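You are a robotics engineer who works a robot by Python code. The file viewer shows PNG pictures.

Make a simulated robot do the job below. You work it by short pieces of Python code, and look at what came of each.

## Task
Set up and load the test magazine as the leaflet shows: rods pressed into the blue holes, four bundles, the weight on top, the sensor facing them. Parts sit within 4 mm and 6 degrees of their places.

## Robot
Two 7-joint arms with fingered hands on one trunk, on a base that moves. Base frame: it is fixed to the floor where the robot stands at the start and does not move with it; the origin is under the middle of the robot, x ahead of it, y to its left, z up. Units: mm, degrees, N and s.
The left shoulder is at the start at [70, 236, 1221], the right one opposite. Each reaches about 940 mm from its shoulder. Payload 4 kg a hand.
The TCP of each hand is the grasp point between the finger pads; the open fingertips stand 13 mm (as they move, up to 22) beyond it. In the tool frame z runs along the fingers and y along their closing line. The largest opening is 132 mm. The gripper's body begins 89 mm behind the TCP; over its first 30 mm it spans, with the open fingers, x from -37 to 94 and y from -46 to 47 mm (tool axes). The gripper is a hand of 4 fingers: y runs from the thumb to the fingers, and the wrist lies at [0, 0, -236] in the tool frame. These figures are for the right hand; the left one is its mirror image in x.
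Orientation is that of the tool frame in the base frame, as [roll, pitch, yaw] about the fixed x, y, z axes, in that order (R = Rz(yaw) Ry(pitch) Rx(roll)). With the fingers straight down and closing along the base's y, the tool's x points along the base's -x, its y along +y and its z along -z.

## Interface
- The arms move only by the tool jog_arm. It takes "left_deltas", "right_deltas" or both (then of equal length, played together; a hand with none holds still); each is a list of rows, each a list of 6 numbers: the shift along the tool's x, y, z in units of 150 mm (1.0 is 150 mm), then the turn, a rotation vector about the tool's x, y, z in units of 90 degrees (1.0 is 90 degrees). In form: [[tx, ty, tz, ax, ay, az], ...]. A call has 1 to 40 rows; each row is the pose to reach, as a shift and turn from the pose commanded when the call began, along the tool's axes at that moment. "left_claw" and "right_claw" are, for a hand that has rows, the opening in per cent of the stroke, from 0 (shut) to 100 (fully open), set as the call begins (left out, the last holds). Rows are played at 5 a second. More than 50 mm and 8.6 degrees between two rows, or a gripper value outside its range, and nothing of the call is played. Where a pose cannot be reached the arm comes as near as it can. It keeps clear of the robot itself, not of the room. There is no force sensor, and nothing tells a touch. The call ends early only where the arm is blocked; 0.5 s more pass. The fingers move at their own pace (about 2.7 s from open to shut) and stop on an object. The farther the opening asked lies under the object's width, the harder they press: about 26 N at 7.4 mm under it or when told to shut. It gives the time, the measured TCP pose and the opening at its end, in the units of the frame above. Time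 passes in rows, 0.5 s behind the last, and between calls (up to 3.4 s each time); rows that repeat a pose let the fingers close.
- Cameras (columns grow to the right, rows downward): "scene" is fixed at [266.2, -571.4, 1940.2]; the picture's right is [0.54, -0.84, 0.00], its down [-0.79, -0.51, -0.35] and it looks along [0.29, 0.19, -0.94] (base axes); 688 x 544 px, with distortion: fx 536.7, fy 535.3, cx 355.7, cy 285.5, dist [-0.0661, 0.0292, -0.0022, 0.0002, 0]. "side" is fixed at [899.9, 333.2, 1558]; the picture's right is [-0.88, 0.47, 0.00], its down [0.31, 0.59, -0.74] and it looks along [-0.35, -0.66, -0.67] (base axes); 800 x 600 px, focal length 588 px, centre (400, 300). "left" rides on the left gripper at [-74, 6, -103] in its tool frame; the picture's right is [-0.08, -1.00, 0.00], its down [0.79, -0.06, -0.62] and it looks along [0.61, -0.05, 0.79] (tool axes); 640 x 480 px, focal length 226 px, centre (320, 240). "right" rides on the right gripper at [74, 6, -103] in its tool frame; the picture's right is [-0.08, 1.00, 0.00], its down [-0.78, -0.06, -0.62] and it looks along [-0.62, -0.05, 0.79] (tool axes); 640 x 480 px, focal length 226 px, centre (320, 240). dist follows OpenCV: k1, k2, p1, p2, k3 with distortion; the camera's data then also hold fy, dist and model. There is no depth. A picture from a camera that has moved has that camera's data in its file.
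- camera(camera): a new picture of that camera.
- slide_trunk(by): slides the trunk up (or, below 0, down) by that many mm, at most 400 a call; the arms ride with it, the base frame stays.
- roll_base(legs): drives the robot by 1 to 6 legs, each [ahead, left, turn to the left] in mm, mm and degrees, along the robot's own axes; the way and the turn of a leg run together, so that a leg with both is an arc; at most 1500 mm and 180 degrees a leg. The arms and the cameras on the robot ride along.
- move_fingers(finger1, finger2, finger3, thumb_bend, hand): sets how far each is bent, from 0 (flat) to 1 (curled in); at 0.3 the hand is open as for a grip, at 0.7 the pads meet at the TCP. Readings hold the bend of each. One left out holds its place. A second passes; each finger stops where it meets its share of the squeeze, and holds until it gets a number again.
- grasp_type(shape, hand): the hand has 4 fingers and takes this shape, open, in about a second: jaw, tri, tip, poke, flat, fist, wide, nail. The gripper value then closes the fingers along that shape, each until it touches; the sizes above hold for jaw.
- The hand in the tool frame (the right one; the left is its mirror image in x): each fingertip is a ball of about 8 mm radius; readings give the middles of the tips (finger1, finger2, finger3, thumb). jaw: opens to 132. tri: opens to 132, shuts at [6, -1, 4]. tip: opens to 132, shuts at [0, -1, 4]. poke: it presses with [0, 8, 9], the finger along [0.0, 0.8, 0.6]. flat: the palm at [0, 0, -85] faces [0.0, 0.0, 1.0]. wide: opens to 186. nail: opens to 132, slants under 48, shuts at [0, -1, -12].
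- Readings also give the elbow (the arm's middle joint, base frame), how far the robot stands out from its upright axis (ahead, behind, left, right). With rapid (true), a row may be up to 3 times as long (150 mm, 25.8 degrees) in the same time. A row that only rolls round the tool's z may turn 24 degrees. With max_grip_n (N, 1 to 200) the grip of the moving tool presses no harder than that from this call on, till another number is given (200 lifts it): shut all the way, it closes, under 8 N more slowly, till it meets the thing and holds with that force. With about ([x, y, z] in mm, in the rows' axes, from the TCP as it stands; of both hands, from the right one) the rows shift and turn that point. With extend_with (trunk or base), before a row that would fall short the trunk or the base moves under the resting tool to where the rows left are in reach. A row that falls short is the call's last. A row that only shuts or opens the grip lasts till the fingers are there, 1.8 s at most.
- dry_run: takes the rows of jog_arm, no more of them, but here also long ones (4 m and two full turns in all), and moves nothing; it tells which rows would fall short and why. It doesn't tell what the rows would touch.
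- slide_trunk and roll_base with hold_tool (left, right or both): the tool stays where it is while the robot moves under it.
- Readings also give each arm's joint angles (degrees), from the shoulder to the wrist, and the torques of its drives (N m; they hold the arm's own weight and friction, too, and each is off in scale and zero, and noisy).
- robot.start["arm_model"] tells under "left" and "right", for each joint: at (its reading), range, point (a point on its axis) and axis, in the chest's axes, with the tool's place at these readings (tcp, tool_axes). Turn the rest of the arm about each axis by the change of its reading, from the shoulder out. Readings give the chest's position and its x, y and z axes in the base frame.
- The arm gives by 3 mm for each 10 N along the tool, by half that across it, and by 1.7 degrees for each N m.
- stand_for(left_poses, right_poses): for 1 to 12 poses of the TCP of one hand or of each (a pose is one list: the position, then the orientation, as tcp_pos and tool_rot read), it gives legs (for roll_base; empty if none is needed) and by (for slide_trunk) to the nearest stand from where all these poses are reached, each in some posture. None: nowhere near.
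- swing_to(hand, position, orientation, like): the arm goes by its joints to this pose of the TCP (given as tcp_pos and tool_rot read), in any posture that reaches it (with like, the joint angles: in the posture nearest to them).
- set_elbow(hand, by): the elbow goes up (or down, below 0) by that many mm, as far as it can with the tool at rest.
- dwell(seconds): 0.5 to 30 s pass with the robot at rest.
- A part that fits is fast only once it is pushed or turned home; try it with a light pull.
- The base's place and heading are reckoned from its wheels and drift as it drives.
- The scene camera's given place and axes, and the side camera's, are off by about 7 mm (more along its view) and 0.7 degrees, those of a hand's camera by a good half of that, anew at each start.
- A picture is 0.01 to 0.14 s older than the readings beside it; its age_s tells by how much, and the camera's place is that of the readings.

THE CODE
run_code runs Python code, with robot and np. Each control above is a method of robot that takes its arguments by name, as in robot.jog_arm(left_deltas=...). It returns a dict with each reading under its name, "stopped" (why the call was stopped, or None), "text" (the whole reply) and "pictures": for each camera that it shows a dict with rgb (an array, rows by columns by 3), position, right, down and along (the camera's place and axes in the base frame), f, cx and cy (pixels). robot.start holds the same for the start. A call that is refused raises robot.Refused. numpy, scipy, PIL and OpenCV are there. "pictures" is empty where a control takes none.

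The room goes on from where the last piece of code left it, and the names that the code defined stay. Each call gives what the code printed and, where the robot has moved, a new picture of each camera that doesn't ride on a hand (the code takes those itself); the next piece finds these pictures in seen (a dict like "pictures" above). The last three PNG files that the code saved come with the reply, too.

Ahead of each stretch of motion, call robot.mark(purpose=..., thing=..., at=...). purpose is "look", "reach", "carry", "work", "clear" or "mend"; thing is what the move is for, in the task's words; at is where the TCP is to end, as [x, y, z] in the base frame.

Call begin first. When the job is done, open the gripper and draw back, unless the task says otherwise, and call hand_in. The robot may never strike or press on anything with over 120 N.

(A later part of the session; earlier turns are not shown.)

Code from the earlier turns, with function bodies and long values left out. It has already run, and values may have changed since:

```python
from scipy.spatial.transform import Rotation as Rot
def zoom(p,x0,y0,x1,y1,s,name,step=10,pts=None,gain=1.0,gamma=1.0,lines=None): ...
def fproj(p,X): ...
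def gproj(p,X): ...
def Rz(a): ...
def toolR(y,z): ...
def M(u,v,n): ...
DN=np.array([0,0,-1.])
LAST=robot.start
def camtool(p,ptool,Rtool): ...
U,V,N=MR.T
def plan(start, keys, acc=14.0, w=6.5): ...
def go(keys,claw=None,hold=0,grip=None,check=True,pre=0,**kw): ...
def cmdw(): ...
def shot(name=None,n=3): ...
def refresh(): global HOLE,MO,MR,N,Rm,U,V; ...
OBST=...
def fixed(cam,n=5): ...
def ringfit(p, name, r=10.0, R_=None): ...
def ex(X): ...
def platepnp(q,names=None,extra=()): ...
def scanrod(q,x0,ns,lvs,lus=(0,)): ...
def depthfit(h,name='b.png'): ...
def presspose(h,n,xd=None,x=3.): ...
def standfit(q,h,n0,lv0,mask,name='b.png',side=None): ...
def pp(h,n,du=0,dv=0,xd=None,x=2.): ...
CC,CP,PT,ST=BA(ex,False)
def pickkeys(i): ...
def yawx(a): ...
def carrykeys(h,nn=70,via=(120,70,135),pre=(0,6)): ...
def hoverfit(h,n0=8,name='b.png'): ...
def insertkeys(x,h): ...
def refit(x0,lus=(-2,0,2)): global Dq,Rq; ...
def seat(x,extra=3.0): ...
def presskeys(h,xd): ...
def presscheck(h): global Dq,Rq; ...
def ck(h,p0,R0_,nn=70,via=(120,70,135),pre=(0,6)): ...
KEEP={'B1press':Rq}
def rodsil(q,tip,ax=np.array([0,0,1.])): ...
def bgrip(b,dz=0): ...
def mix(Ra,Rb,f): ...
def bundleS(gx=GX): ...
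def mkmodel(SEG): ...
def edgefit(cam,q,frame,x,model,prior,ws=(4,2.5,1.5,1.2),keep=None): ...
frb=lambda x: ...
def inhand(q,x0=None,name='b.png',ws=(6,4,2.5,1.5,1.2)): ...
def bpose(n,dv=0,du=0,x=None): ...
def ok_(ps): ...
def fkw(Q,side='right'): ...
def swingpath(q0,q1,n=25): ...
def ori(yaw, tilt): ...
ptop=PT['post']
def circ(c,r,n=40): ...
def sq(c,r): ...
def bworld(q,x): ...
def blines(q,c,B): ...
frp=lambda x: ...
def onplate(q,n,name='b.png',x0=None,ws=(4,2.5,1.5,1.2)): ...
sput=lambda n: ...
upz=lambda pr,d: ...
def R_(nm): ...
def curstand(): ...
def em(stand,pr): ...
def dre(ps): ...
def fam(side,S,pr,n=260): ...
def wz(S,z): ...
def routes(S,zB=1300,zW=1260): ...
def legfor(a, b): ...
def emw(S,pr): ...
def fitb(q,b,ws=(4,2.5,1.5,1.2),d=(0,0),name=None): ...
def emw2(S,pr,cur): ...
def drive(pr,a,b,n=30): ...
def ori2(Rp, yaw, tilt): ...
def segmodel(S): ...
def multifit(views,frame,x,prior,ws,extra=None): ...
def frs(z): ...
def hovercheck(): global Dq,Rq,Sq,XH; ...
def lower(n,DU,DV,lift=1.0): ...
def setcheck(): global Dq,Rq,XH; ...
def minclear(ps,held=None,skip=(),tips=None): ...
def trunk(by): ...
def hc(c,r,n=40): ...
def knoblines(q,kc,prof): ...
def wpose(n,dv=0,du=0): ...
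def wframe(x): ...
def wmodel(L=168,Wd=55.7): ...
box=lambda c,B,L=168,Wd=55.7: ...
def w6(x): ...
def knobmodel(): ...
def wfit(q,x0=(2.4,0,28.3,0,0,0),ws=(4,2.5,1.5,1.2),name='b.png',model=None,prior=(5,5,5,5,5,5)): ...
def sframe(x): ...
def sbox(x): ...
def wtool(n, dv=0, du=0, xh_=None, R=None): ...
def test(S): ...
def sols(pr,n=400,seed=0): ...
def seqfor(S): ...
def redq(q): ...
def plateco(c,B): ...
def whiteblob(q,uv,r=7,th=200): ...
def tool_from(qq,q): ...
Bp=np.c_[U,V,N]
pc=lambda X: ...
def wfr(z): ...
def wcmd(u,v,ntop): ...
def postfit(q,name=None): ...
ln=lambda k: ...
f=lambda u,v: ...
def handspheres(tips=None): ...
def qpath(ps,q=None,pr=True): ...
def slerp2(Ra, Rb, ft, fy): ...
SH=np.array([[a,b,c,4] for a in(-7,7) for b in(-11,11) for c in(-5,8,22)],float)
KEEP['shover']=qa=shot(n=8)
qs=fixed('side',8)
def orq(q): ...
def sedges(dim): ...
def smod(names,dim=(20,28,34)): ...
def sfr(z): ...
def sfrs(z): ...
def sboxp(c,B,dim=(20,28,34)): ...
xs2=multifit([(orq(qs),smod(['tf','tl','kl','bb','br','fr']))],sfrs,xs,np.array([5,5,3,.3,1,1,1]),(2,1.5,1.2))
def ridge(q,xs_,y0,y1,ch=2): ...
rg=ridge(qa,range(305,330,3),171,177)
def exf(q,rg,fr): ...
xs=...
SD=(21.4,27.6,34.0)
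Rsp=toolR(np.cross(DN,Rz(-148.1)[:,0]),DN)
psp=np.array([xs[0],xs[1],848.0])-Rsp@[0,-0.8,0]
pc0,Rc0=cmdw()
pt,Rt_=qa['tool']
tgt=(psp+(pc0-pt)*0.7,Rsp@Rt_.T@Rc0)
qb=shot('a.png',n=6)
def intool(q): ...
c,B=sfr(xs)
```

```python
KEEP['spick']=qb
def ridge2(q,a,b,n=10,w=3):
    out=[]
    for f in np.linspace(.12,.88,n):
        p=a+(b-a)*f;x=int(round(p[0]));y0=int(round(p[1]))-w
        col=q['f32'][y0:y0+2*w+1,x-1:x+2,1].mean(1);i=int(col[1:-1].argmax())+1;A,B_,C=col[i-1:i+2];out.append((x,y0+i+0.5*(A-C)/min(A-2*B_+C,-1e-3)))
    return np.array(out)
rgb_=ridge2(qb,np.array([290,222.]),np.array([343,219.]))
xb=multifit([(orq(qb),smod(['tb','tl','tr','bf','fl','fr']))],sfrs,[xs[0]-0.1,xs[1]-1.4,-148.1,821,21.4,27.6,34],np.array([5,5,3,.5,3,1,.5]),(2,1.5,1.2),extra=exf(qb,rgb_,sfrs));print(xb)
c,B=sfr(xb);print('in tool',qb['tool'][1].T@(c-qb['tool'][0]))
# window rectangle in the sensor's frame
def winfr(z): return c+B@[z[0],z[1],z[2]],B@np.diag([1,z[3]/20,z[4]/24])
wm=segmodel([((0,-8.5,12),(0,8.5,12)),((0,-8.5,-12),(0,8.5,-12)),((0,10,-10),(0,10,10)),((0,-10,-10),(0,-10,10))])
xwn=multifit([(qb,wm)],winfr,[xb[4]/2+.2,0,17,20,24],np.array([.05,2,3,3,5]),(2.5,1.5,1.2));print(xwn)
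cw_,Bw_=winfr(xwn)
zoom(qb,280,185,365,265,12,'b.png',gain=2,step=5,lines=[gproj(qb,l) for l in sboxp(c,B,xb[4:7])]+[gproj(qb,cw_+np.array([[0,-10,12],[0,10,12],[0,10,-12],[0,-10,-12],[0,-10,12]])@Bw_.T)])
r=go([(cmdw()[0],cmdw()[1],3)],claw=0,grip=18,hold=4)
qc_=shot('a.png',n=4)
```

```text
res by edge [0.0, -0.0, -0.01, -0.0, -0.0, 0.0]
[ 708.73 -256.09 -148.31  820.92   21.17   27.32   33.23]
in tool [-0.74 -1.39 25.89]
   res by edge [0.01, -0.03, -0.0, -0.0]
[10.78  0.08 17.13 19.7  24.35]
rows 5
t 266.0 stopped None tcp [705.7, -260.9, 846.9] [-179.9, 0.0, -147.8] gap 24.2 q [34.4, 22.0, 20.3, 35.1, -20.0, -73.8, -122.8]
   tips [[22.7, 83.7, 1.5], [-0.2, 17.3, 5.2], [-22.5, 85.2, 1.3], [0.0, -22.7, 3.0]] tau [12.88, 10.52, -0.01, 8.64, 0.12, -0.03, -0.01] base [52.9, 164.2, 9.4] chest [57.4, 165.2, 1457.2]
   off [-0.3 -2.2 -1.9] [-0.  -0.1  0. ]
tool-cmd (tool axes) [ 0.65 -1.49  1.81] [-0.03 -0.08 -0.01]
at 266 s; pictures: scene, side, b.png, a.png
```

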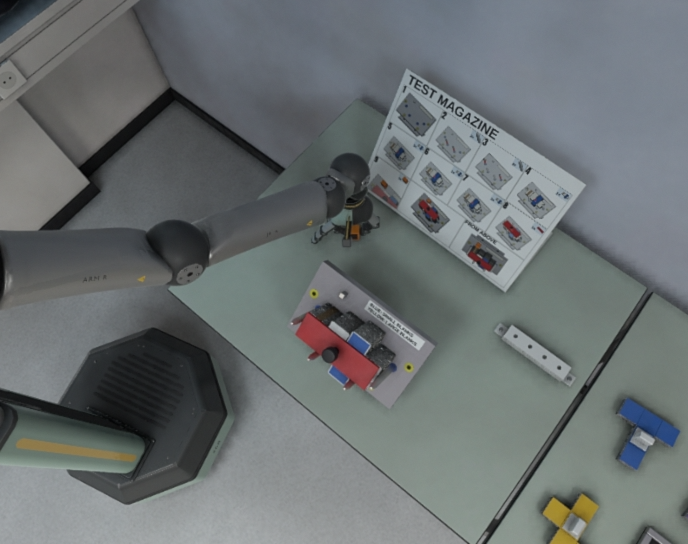

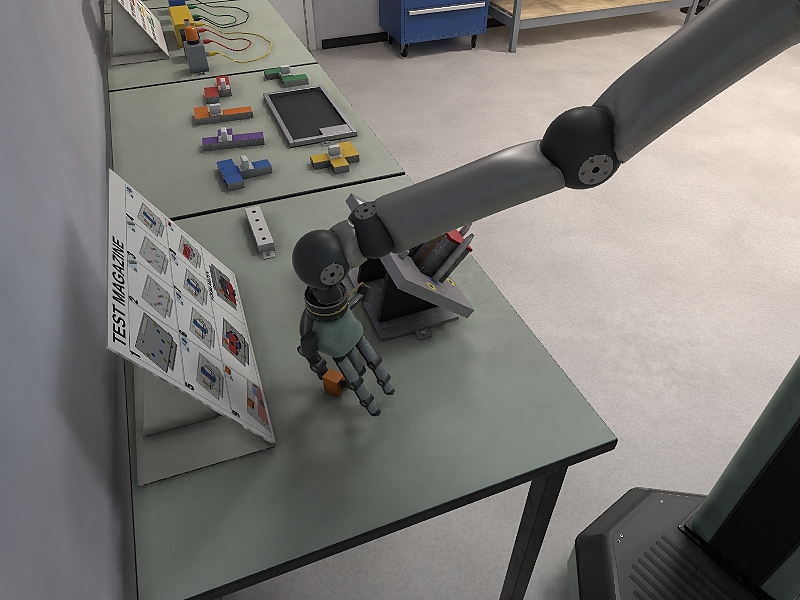

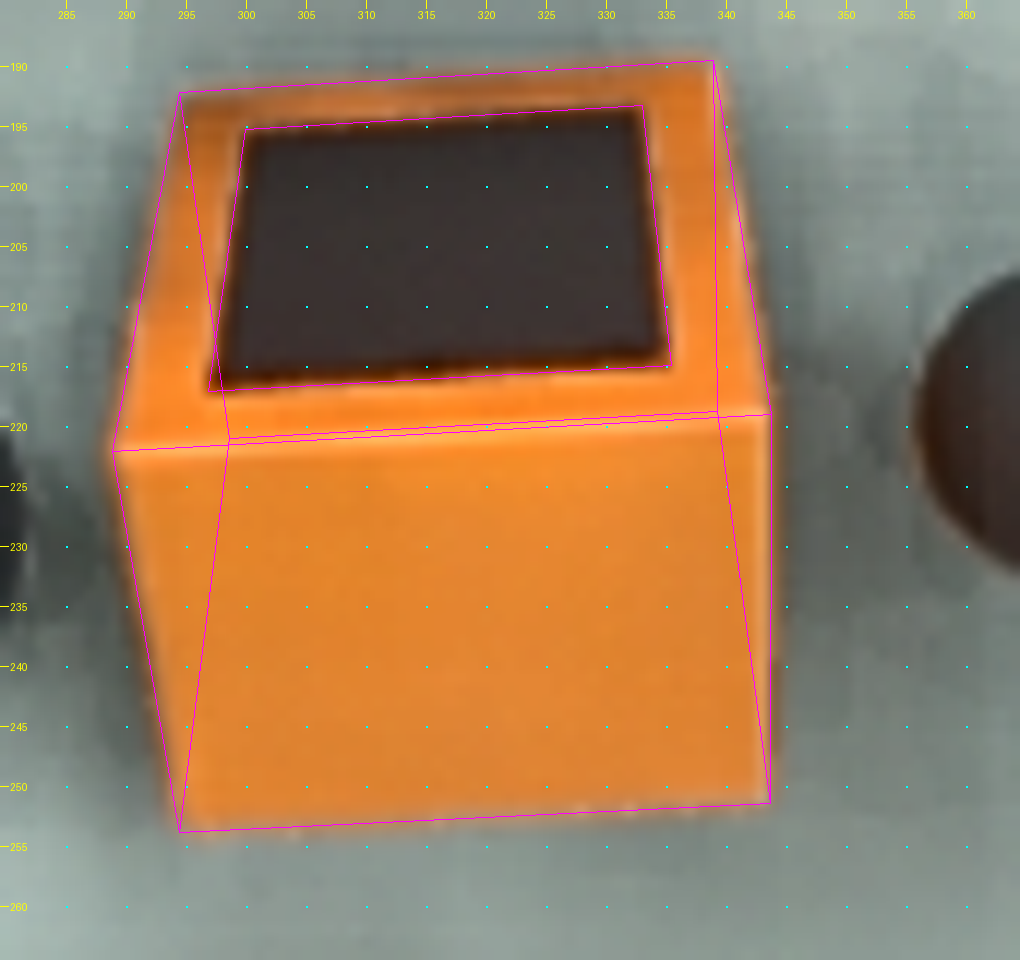

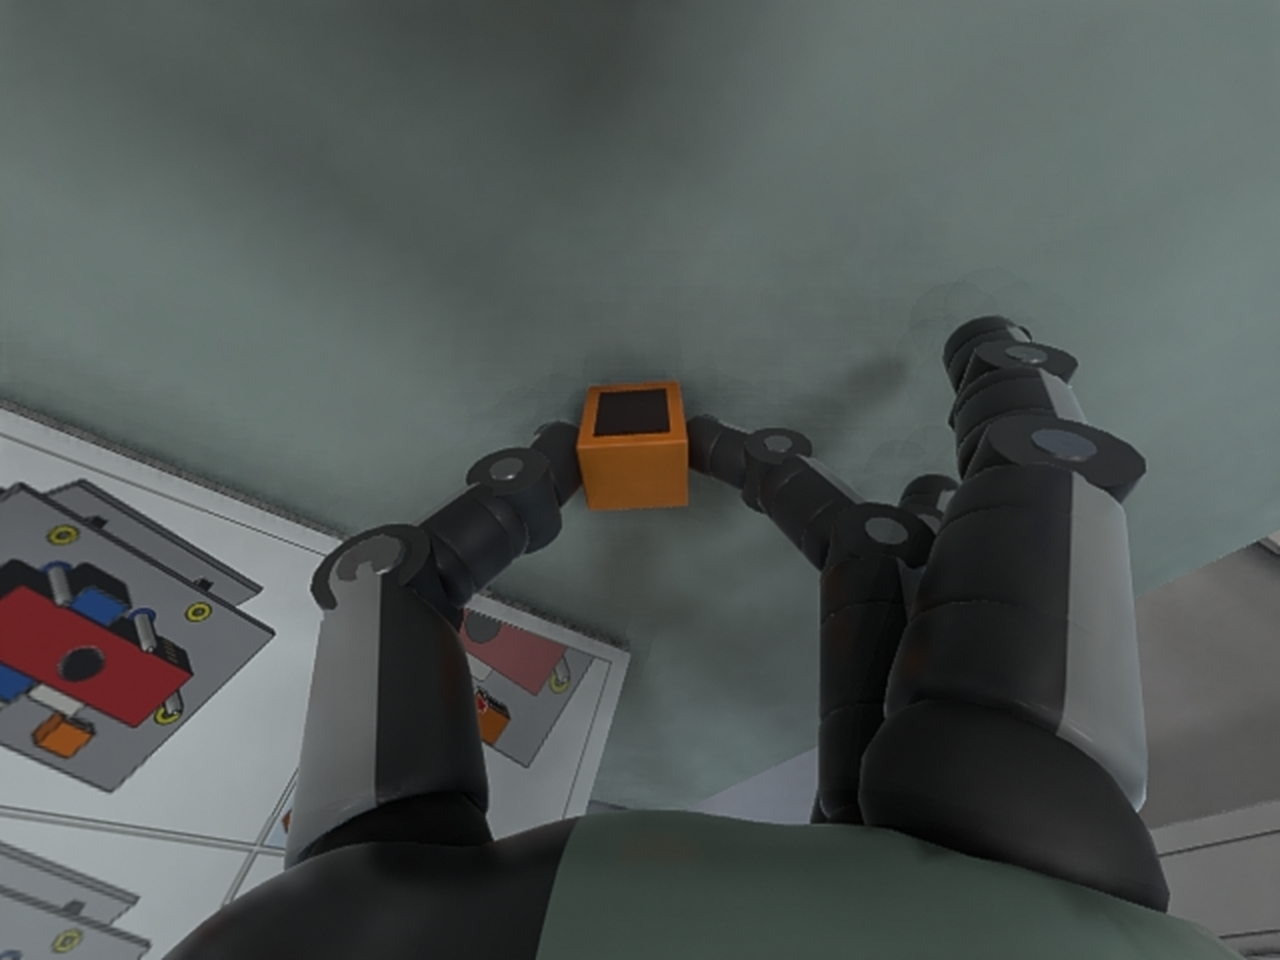

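```python
SDm=xb[4:7].copy();WN=xwn.copy()
def s6(z): return np.array(z[:3]),Rot.from_rotvec(np.radians(z[3:6])).as_matrix()@np.diag([1,-1,-1.])
def sfit(q,x0=(-0.7,-1.4,25.9,0,0,0),ws=(3,2,1.5,1.2),name='b.png',edges=('tb','tl','tr','bf','fl','fr'),prior=(4,4,4,4,4,4)):
    qt=intool(q);P_,T_,I_=wm;wmm=(np.array([WN[0],WN[1],WN[2]])+P_*[1,WN[3]/20,WN[4]/24],T_,I_)
    x=multifit([(orq(qt),smod(edges,SDm)),(qt,wmm)],s6,x0,np.array(prior),ws)
    c,B=s6(x)
    if name: zoom(qt,280,180,365,265,11,name,gain=1.8,step=5,lines=[gproj(qt,l) for l in sboxp(c,B,SDm)]+[gproj(qt,c+(WN[:3]+np.array([[0,-1,1],[0,1,1],[0,1,-1],[0,-1,-1],[0,-1,1]])*[0,WN[3]/2,WN[4]/2])@B.T)])
    return x
xr=sfit(qb,name=None);print('ref',xr)
xi=sfit(qc_,x0=xr,name=None);print('gripped',xi)
Bs=np.c_[-V,U,N];print(np.linalg.det(Bs))
def stool(n,x_=None,du=0,dv=0):
    c,B=s6(xi if x_ is None else x_);R=Bs@B.T;return M(HOLE['post'][0]+du,HOLE['post'][1]+dv,n)-R@c,R
TP_tip=LAST['right_fingertips'];OBST.pop('sensor',None)
p0,R0=cmdw();Rs2=stool(0)[1]
kb=[(p0+[0,0,30],R0,14,15),(p0+[-18,-5,120],slerp2(R0,Rs2,.08,.1),28,50),(M(-100,118,78),slerp2(R0,Rs2,.6,.6),30,50),stool(70,dv=6)+(22,15),stool(50)+(12,)]
pb=plan(cmdw(),kb);mc_=minclear(pb[3:],SH,tips=TP_tip);o=ok_(pb+[stool(25),stool(0),stool(-6)]);print(len(pb),mc_,o);Q=qpath(pb+[stool(25),stool(0)])
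print(minclear([stool(n) for n in range(0,50,5)],tips=TP_tip,skip=('post',)))
if o=='OK' and mc_[0][1]>8:
    robot.mark(purpose='carry',thing='sensor',at=[float(x) for x in stool(0)[0].round(1)])
    r=go(kb)
    qd=shot('a.png',n=6);xd=sfit(qd,x0=xi);print(xd)
```

```text
res by edge [-0.0, -0.01, 0.05, 0.0, 0.01, 0.0]
   res by edge [0.0, 0.0, 0.01, 0.01]
ref [-0.74 -1.3  25.86 -0.15 -0.04  0.57]
   res by edge [0.02, -0.04, 0.08, -0.01, -0.0, 0.02]
   res by edge [0.01, -0.0, 0.0, 0.11]
gripped [-0.51 -1.47 24.89 -0.36  0.12  0.2 ]
1.0
17 [('hand:stack', 11.8), ('held:stack', 15.3), ('held:weight', 27.5)] OK
   q end [  45.  -11.  109.  109.  -22.  -87. -164.] worst err/margin/cl 0 4 39
arm {'plate': 85, 'rB2': 84, 'rB1': 63, 'stack': 80, 'weight': 64}
[('hand:stack', 8.6), ('hand:plate', 9.6), ('hand:rB1', 14.5)]
rows 17
t 270.7 stopped None tcp [492.2, -349.7, 1018.3] [-179.7, 39.8, 173.7] gap 23.3 q [50.6, -9.2, 114.4, 117.6, -26.0, -95.7, -167.1]
   tips [[22.2, 77.9, 4.4], [-0.2, 17.3, 5.2], [-22.6, 83.9, 1.2], [0.3, -22.0, 2.5]] tau [7.97, 4.7, -9.3, 6.42, -0.3, 0.2, 0.0] base [52.9, 164.2, 9.4] chest [57.1, 165.3, 1457.1]
   off [ 0.  -0.8 -0.7] [ 0.2  0.3 -0.1]
tool-cmd (tool axes) [ 0.85 -1.14 -0.28] [-0.12  0.21  0.12]
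   res by edge [-0.01, -0.02, -0.26, 0.0, 0.0, 0.01]
   res by edge [-0.11, -0.0, 0.01, 0.0]
[-1.54 -1.85 25.66  0.15 -0.13  0.36]
at 271 s; pictures: scene, side, a.png, b.png
```

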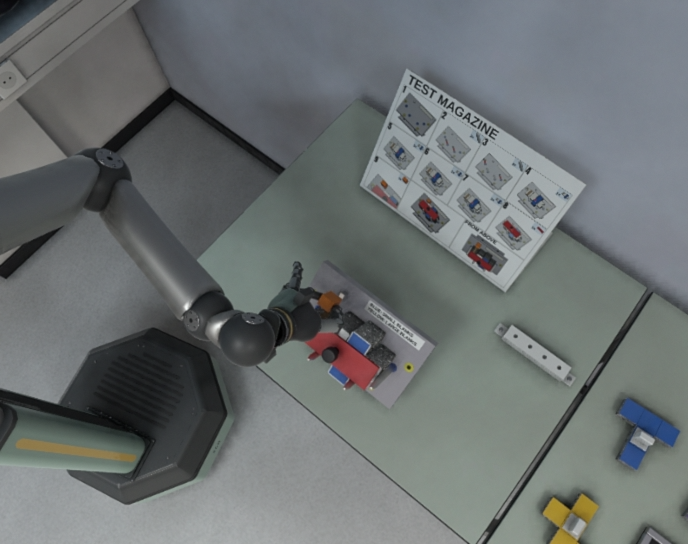

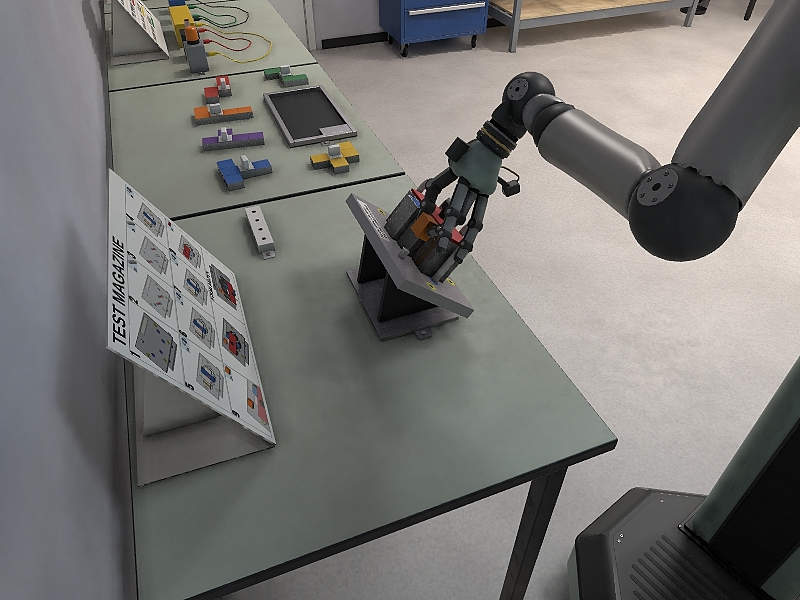

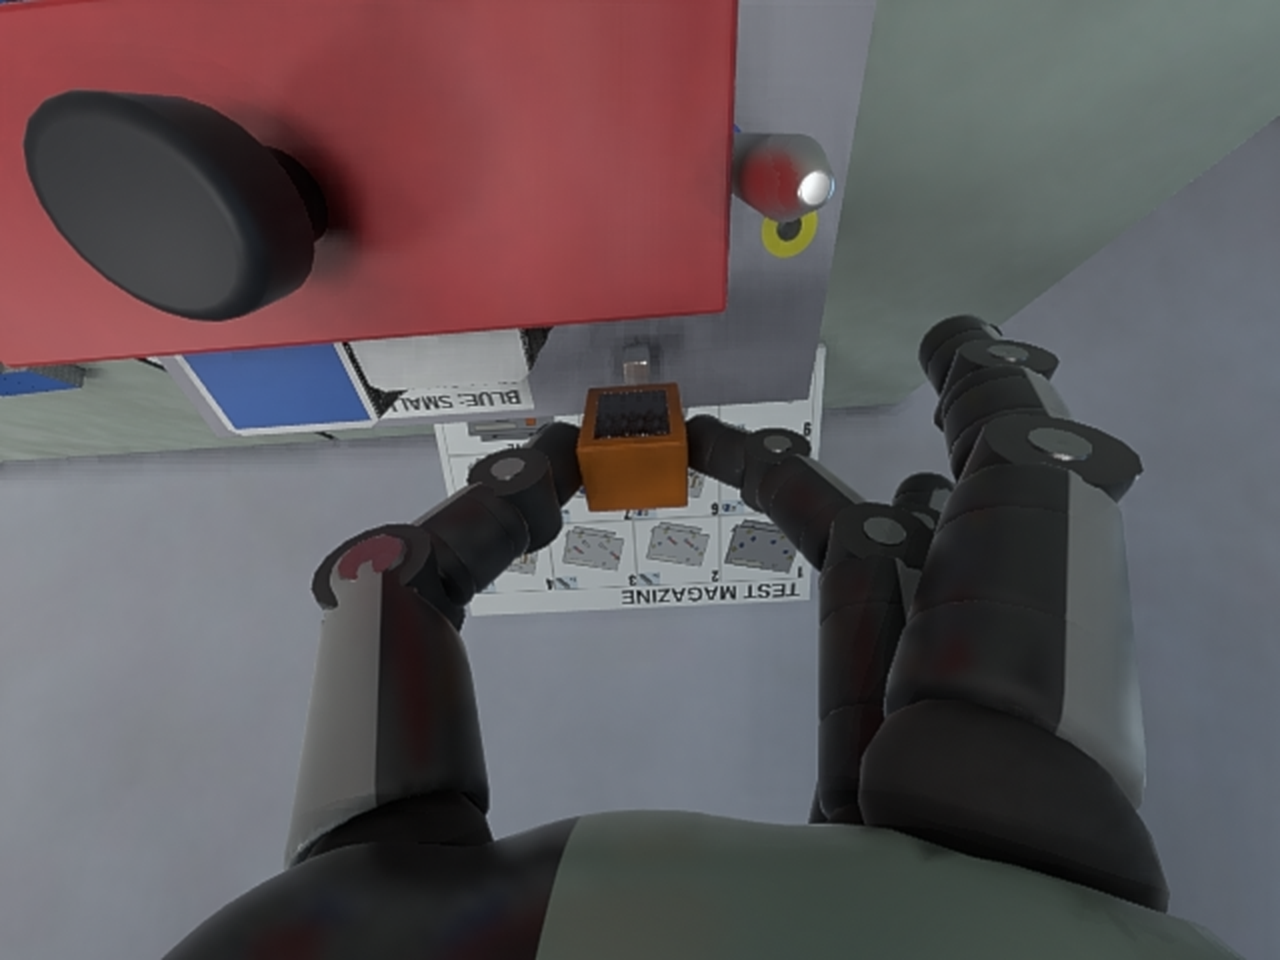

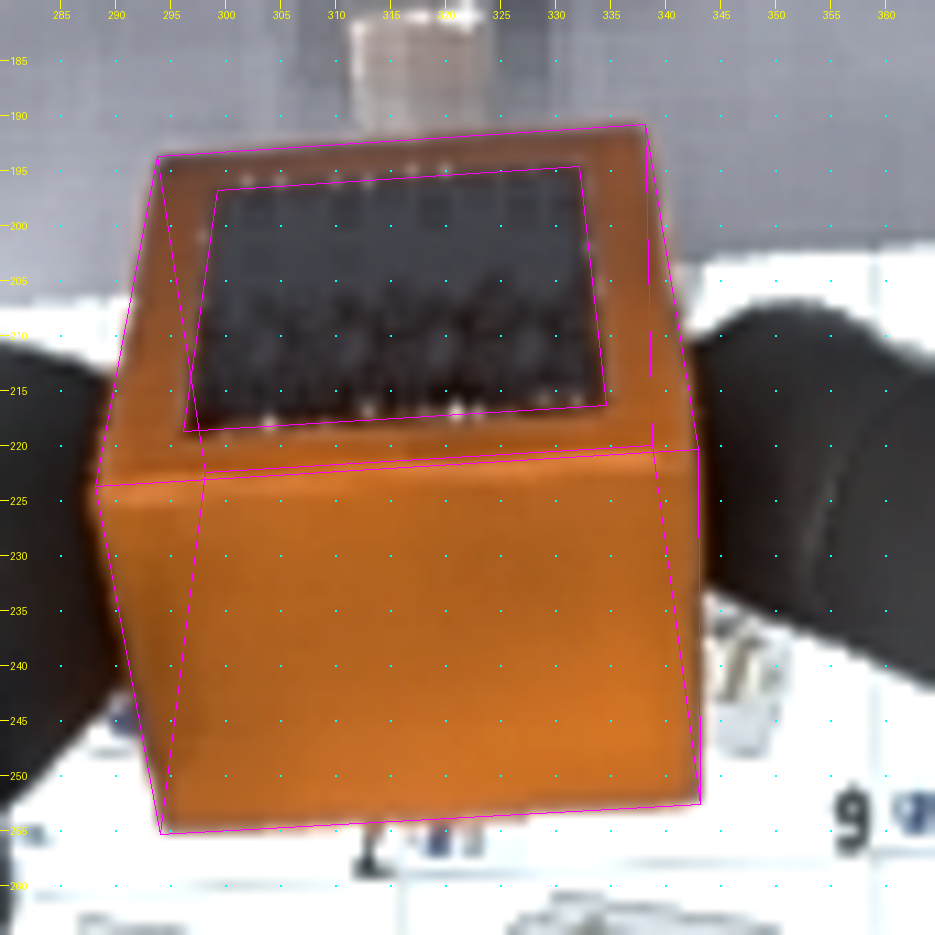

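```python
KEEP['shover2']=qd=shot(n=10);qs=fixed('side',10);qc=fixed('scene',10)
KEEP['side_sh']=qs
a=4.5
def postlines(q,a=4.5,h=17.1):
    sqp=np.array([M(HOLE['post'][0]+i*a,HOLE['post'][1]+j*a,h) for i,j in((-1,-1),(1,-1),(1,1),(-1,1),(-1,-1))])
    return [gproj(q,sqp),gproj(q,sqp-h*N)]
zoom(qd,298,160,340,200,24,'a.png',gain=1.8,step=5,lines=postlines(qd))
print(ringfit(qd,'Y1',9.3), gproj(qd,PT['Y1'][None]))
c,B=s6(xd);cs_=qd['tool'][0]+qd['tool'][1]@c;Bs_=qd['tool'][1]@B
print('sensor',pc(cs_)-[*HOLE['post'],0],np.degrees(Rot.from_matrix(Bp.T@Bs_@Bs.T@Bp).as_rotvec()))
zoom(qs,385,200,450,270,14,'b.png',gain=1.8,step=5,lines=postlines(qs)+[gproj(qs,l) for l in sboxp(cs_,Bs_,SDm)])
zoom(qd,360,60,440,140,12,'c.png',gain=1.3,step=5,lines=[gproj(qd,np.array([PT['Y1']+9.3*(np.cos(t)*U+np.sin(t)*V) for t in np.linspace(0,6.3,40)]))],pts=gproj(qd,M(*HOLE['B1'],103.3)[None]))
```

```text
tool-cmd (tool axes) [ 0.85 -1.14 -0.28] [-0.12  0.21  0.12]
(array([394.08, 113.35]), array([1.2 , 0.16, 0.  ]), np.float64(9.305111607247456), 32, np.float64(0.04375997969840384)) [[395.87 112.95]]
sensor [ 1.48  0.09 49.51] [ 0.04 -0.4  -0.29]
at 271 s; pictures: a.png, b.png, c.png
```

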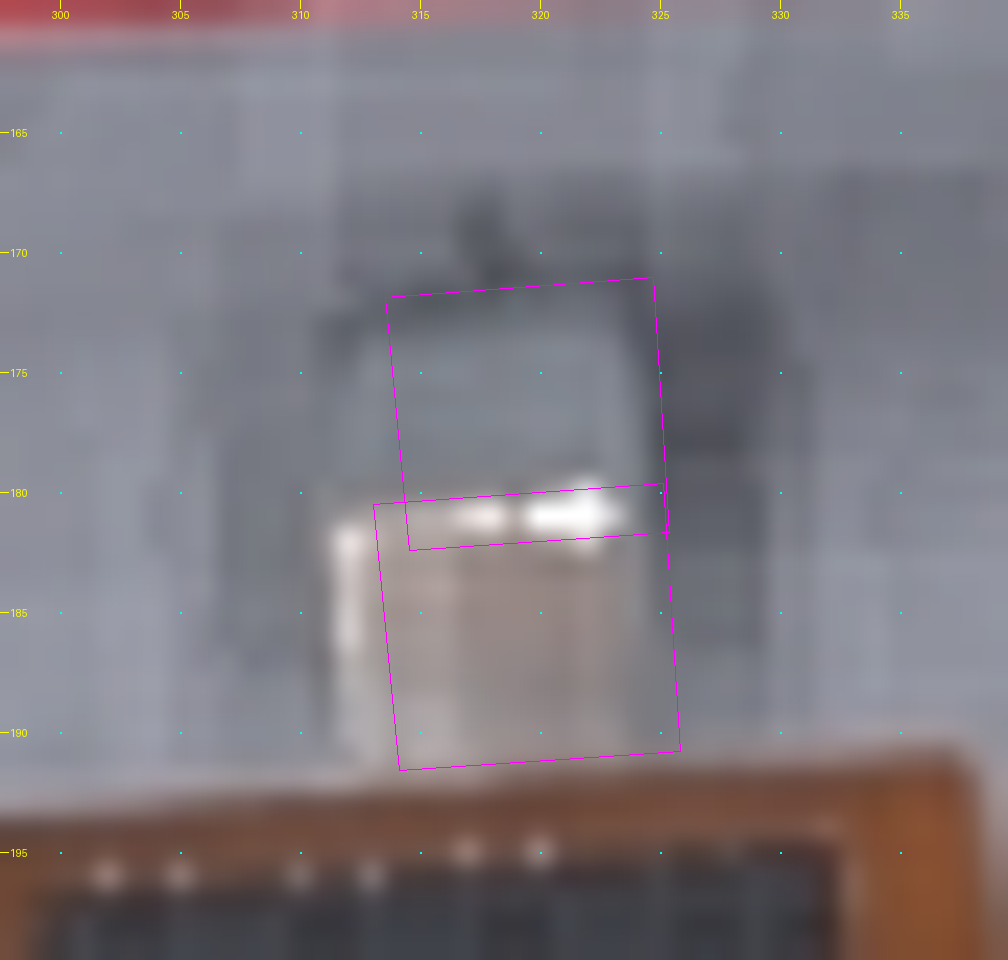

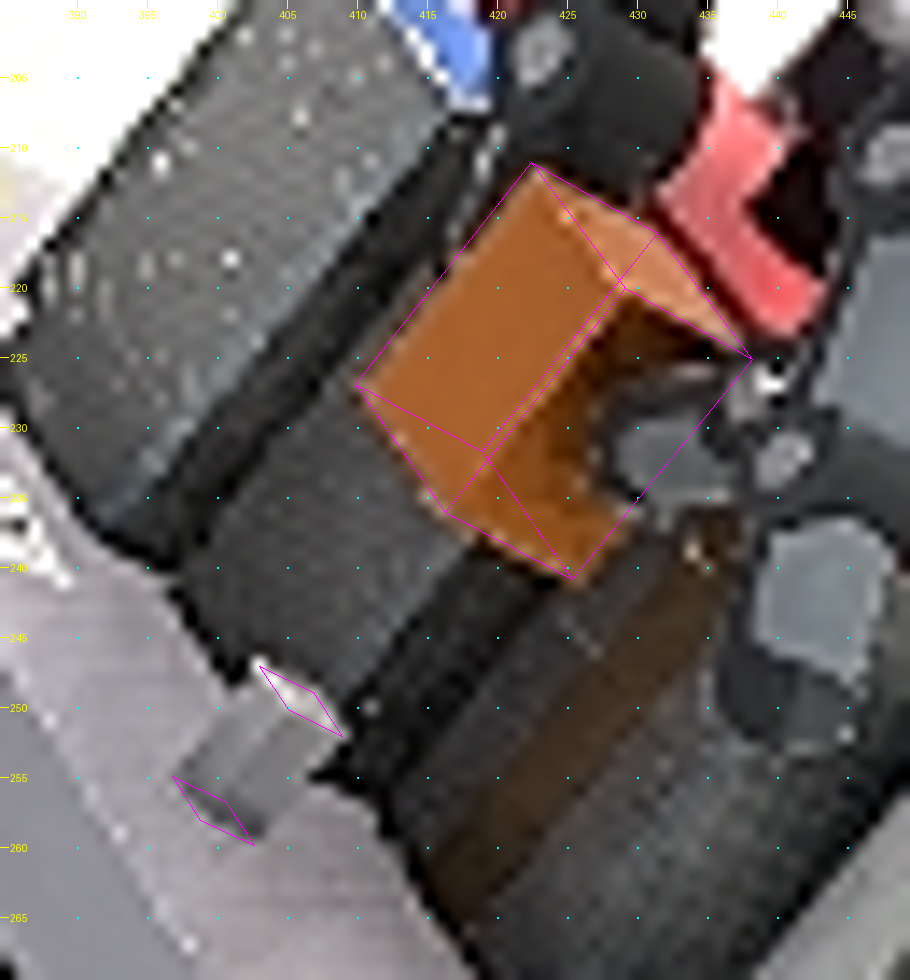

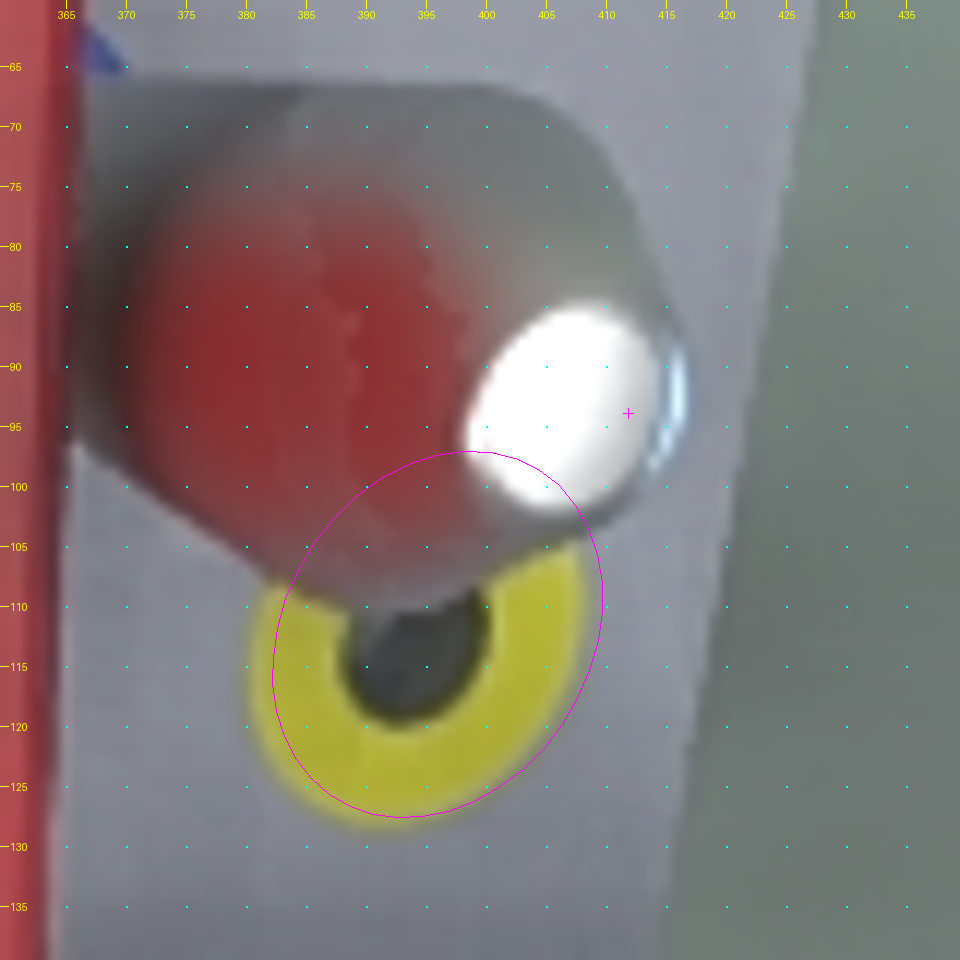

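```python
g=gproj(qd,ptop[None])[0];print(g)
qq=platepnp(qd,names=['Y1'],extra=[(ptop,g+[-1.55,0.4],0.35)])
def sens(qq,x):
    c,B=s6(x);return qq['tool'][0]+qq['tool'][1]@c,qq['tool'][1]@B
def srep(c,B,t=''): print(t,'du,dv,n',pc(c)-[*HOLE['post'],0],'rot(u,v,n)',np.degrees(Rot.from_matrix(Bp.T@B@Bs.T@Bp).as_rotvec()).round(2))
cs_,Bs_=sens(qq,xd);srep(cs_,Bs_,'hand')
def sfw(z): return cs_+Bp@np.array(z[:3]),Bp@Rot.from_rotvec(np.radians(z[3:6])).as_matrix()@Bp.T@Bs_
E=sedges(SDm);d_,w2,h_=SDm[0]/2,SDm[1]/2,SDm[2]
# which edges outline the sensor for the side camera
for k,(a_,b_) in E.items(): print(k,gproj(qs,cs_+np.array([a_,b_])@Bs_.T).round(1).tolist(),end='; ')
msd=segmodel([E['kl'],E['bb'],E['br'],E['tl'],E['tf'],((d_,-w2,1.5),(d_,-w2,6))])
z=multifit([(orq(qs),msd)],sfw,np.zeros(6),np.array([.15,3,3,1,.3,.3]),(2,1.5,1.2));print(z);srep(*sfw(z),'side')
zoom(qs,400,205,445,250,20,'a.png',gain=1.8,step=5,lines=[gproj(qs,l) for l in sboxp(*sfw(z),SDm)])
zoom(qc,312,283,352,318,24,'b.png',gain=1.8,step=5,lines=[gproj(qc,l) for l in sboxp(*sfw(z),SDm)]+postlines(qc,5))
zoom(qs,390,240,415,265,36,'c.png',gain=1.8,step=5,lines=postlines(qs,4.8))
```

```text
[319.55 185.74]
pnp [ 0.99 -0.18 -0.09  0.02  0.05  0.03] rms 0.03
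pnp [ 0.99 -0.18 -0.08  0.02  0.05  0.03] rms 0.04
rings used 2
hand du,dv,n [ 0.34 -0.06 49.44] rot(u,v,n) [ 0.03 -0.34 -0.29]
tf [[438.2, 225.1], [432.1, 217.1]]; tb [[429.1, 220.0], [423.1, 212.0]]; tl [[423.4, 211.9], [431.1, 216.3]]; tr [[430.2, 220.9], [437.9, 225.2]]; bf [[425.4, 240.9], [419.6, 232.7]]; bb [[416.2, 236.1], [410.6, 227.9]]; bl [[410.9, 227.7], [418.6, 231.9]]; br [[417.3, 236.9], [425.1, 241.0]]; fl [[419.8, 231.5], [431.2, 217.3]]; fr [[426.3, 240.7], [438.0, 226.3]]; kl [[410.8, 226.7], [422.2, 212.2]]; kr [[417.2, 235.9], [428.9, 221.2]];    res by edge [-0.0, -0.01, 0.01, -0.19, -0.11, 0.2]
[-0.01  0.24  0.05 -0.29 -0.06  0.03]
side du,dv,n [ 0.33  0.18 49.49] rot(u,v,n) [-0.26 -0.4  -0.25]
at 271 s; pictures: a.png, b.png, c.png
```

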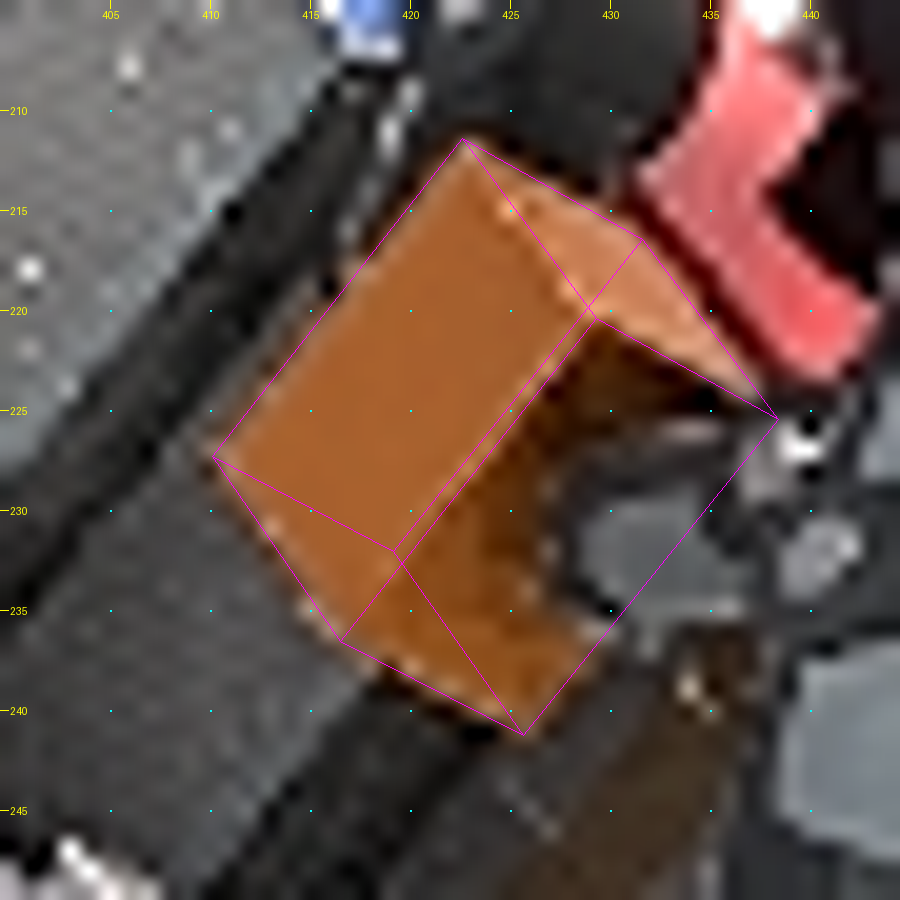

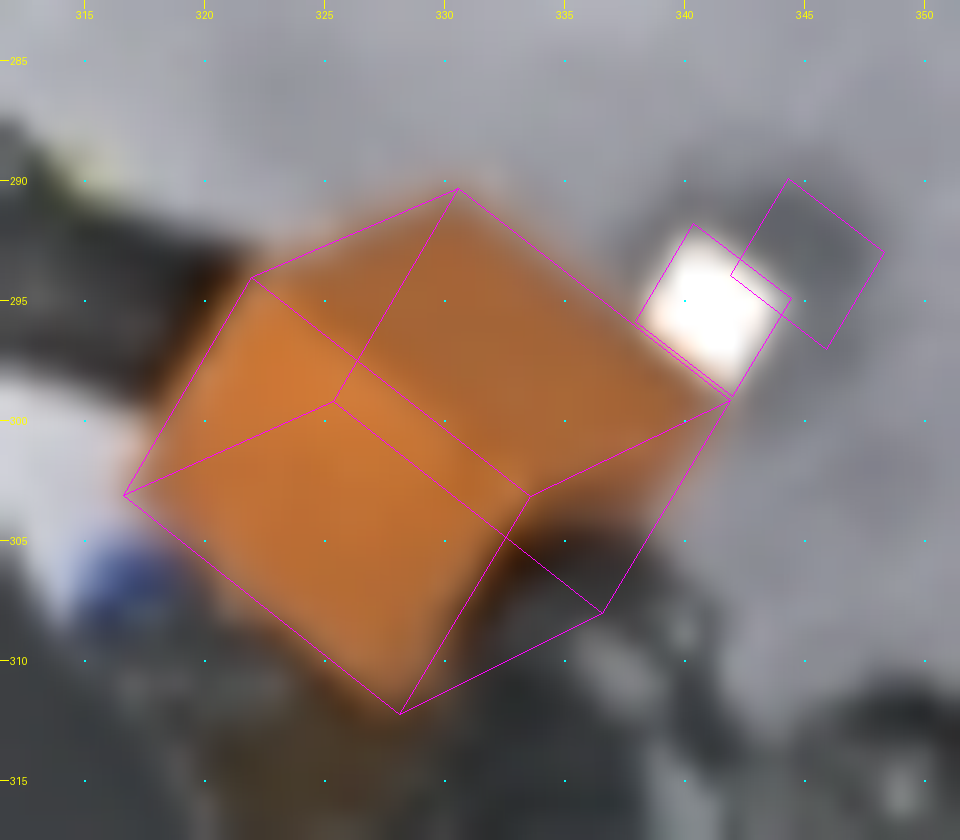

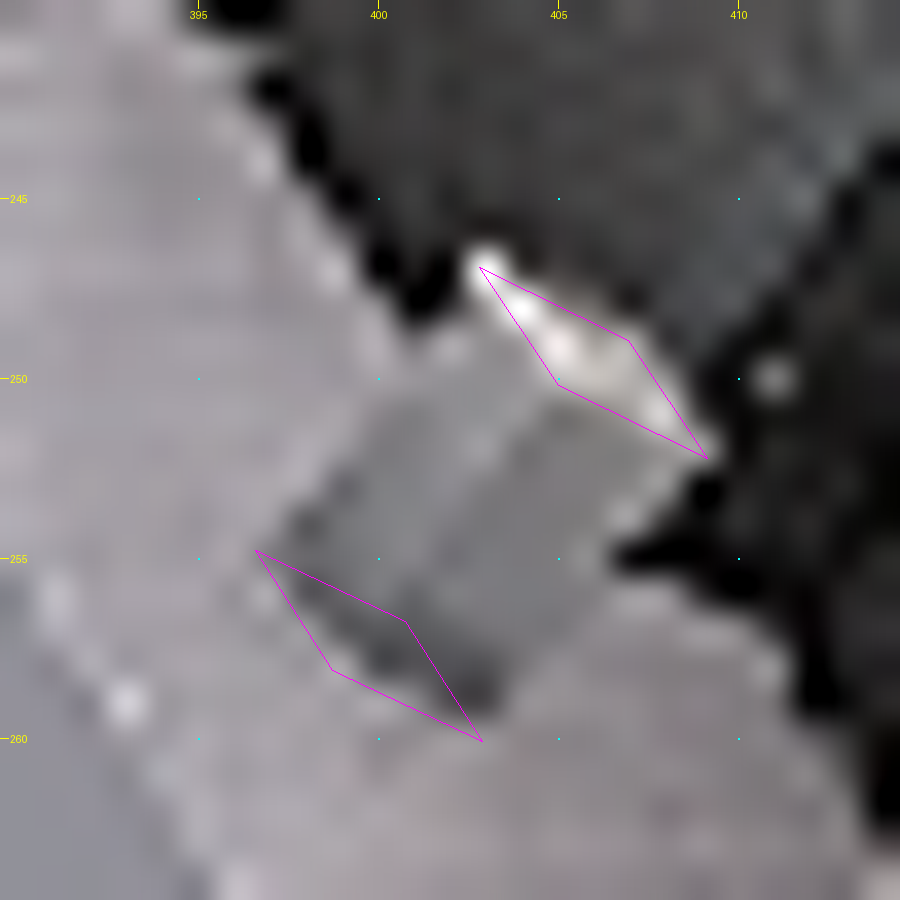

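```python
cs_,Bs_=sfw(z*0.5);pc0,Rc0=cmdw()
def scmd(n,du=0,dv=0,rot=True):
    D=Bs@Bs_.T if rot else np.eye(3);return M(HOLE['post'][0]+du,HOLE['post'][1]+dv,n)+D@(pc0-cs_),D@Rc0
r=go([scmd(20.5)+(9,)],hold=1)
qe=shot('a.png',n=10);xe=sfit(qe,x0=xd,name=None);print(xe)
qs=fixed('side',10);qc=fixed('scene',10)
srep(*sens(qe,xd),'kin')
print(ringfit(qe,'Y1',9.3), gproj(qe,PT['Y1'][None]))
c,B=sens(qe,xd)
zoom(qs,390,218,435,263,20,'b.png',gain=1.8,step=5,lines=[gproj(qs,l) for l in sboxp(c,B,SDm)]+postlines(qs,4.8))
```

```text
rows 5
t 271.9 stopped None tcp [510.1, -351.3, 994.6] [-179.6, 40.5, 174.4] gap 23.3 q [49.5, -8.0, 116.2, 111.9, -36.0, -91.6, -159.1]
   tips [[22.2, 77.9, 4.4], [-0.2, 17.3, 5.2], [-22.6, 83.9, 1.2], [0.3, -22.0, 2.5]] tau [8.81, 5.45, -8.54, 6.46, -0.41, 0.1, 0.08] base [52.9, 164.2, 9.4] chest [56.7, 163.9, 1456.0]
   off [-0.5 -0.5 -2.1] [-0.  -0.3  0.1]
tool-cmd (tool axes) [ 2.25 -0.49  1.73] [-0.09 -0.27 -0.11]
   res by edge [-0.0, -0.19, -0.03, -0.02, -0.01, -0.1]
   res by edge [-0.29, 0.18, -0.21, 0.1]
[-1.85 -1.88 25.53  0.09 -1.05  0.54]
kin du,dv,n [ 0.5  -1.14 18.53] rot(u,v,n) [ 0.64 -0.05  0.22]
(array([409.4 , 123.34]), array([-0.44, -0.84, -0.  ]), np.float64(9.302120807425423), 22, np.float64(0.009035264284380062)) [[408.38 124.98]]
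at 272 s; pictures: scene, side, a.png, b.png
```

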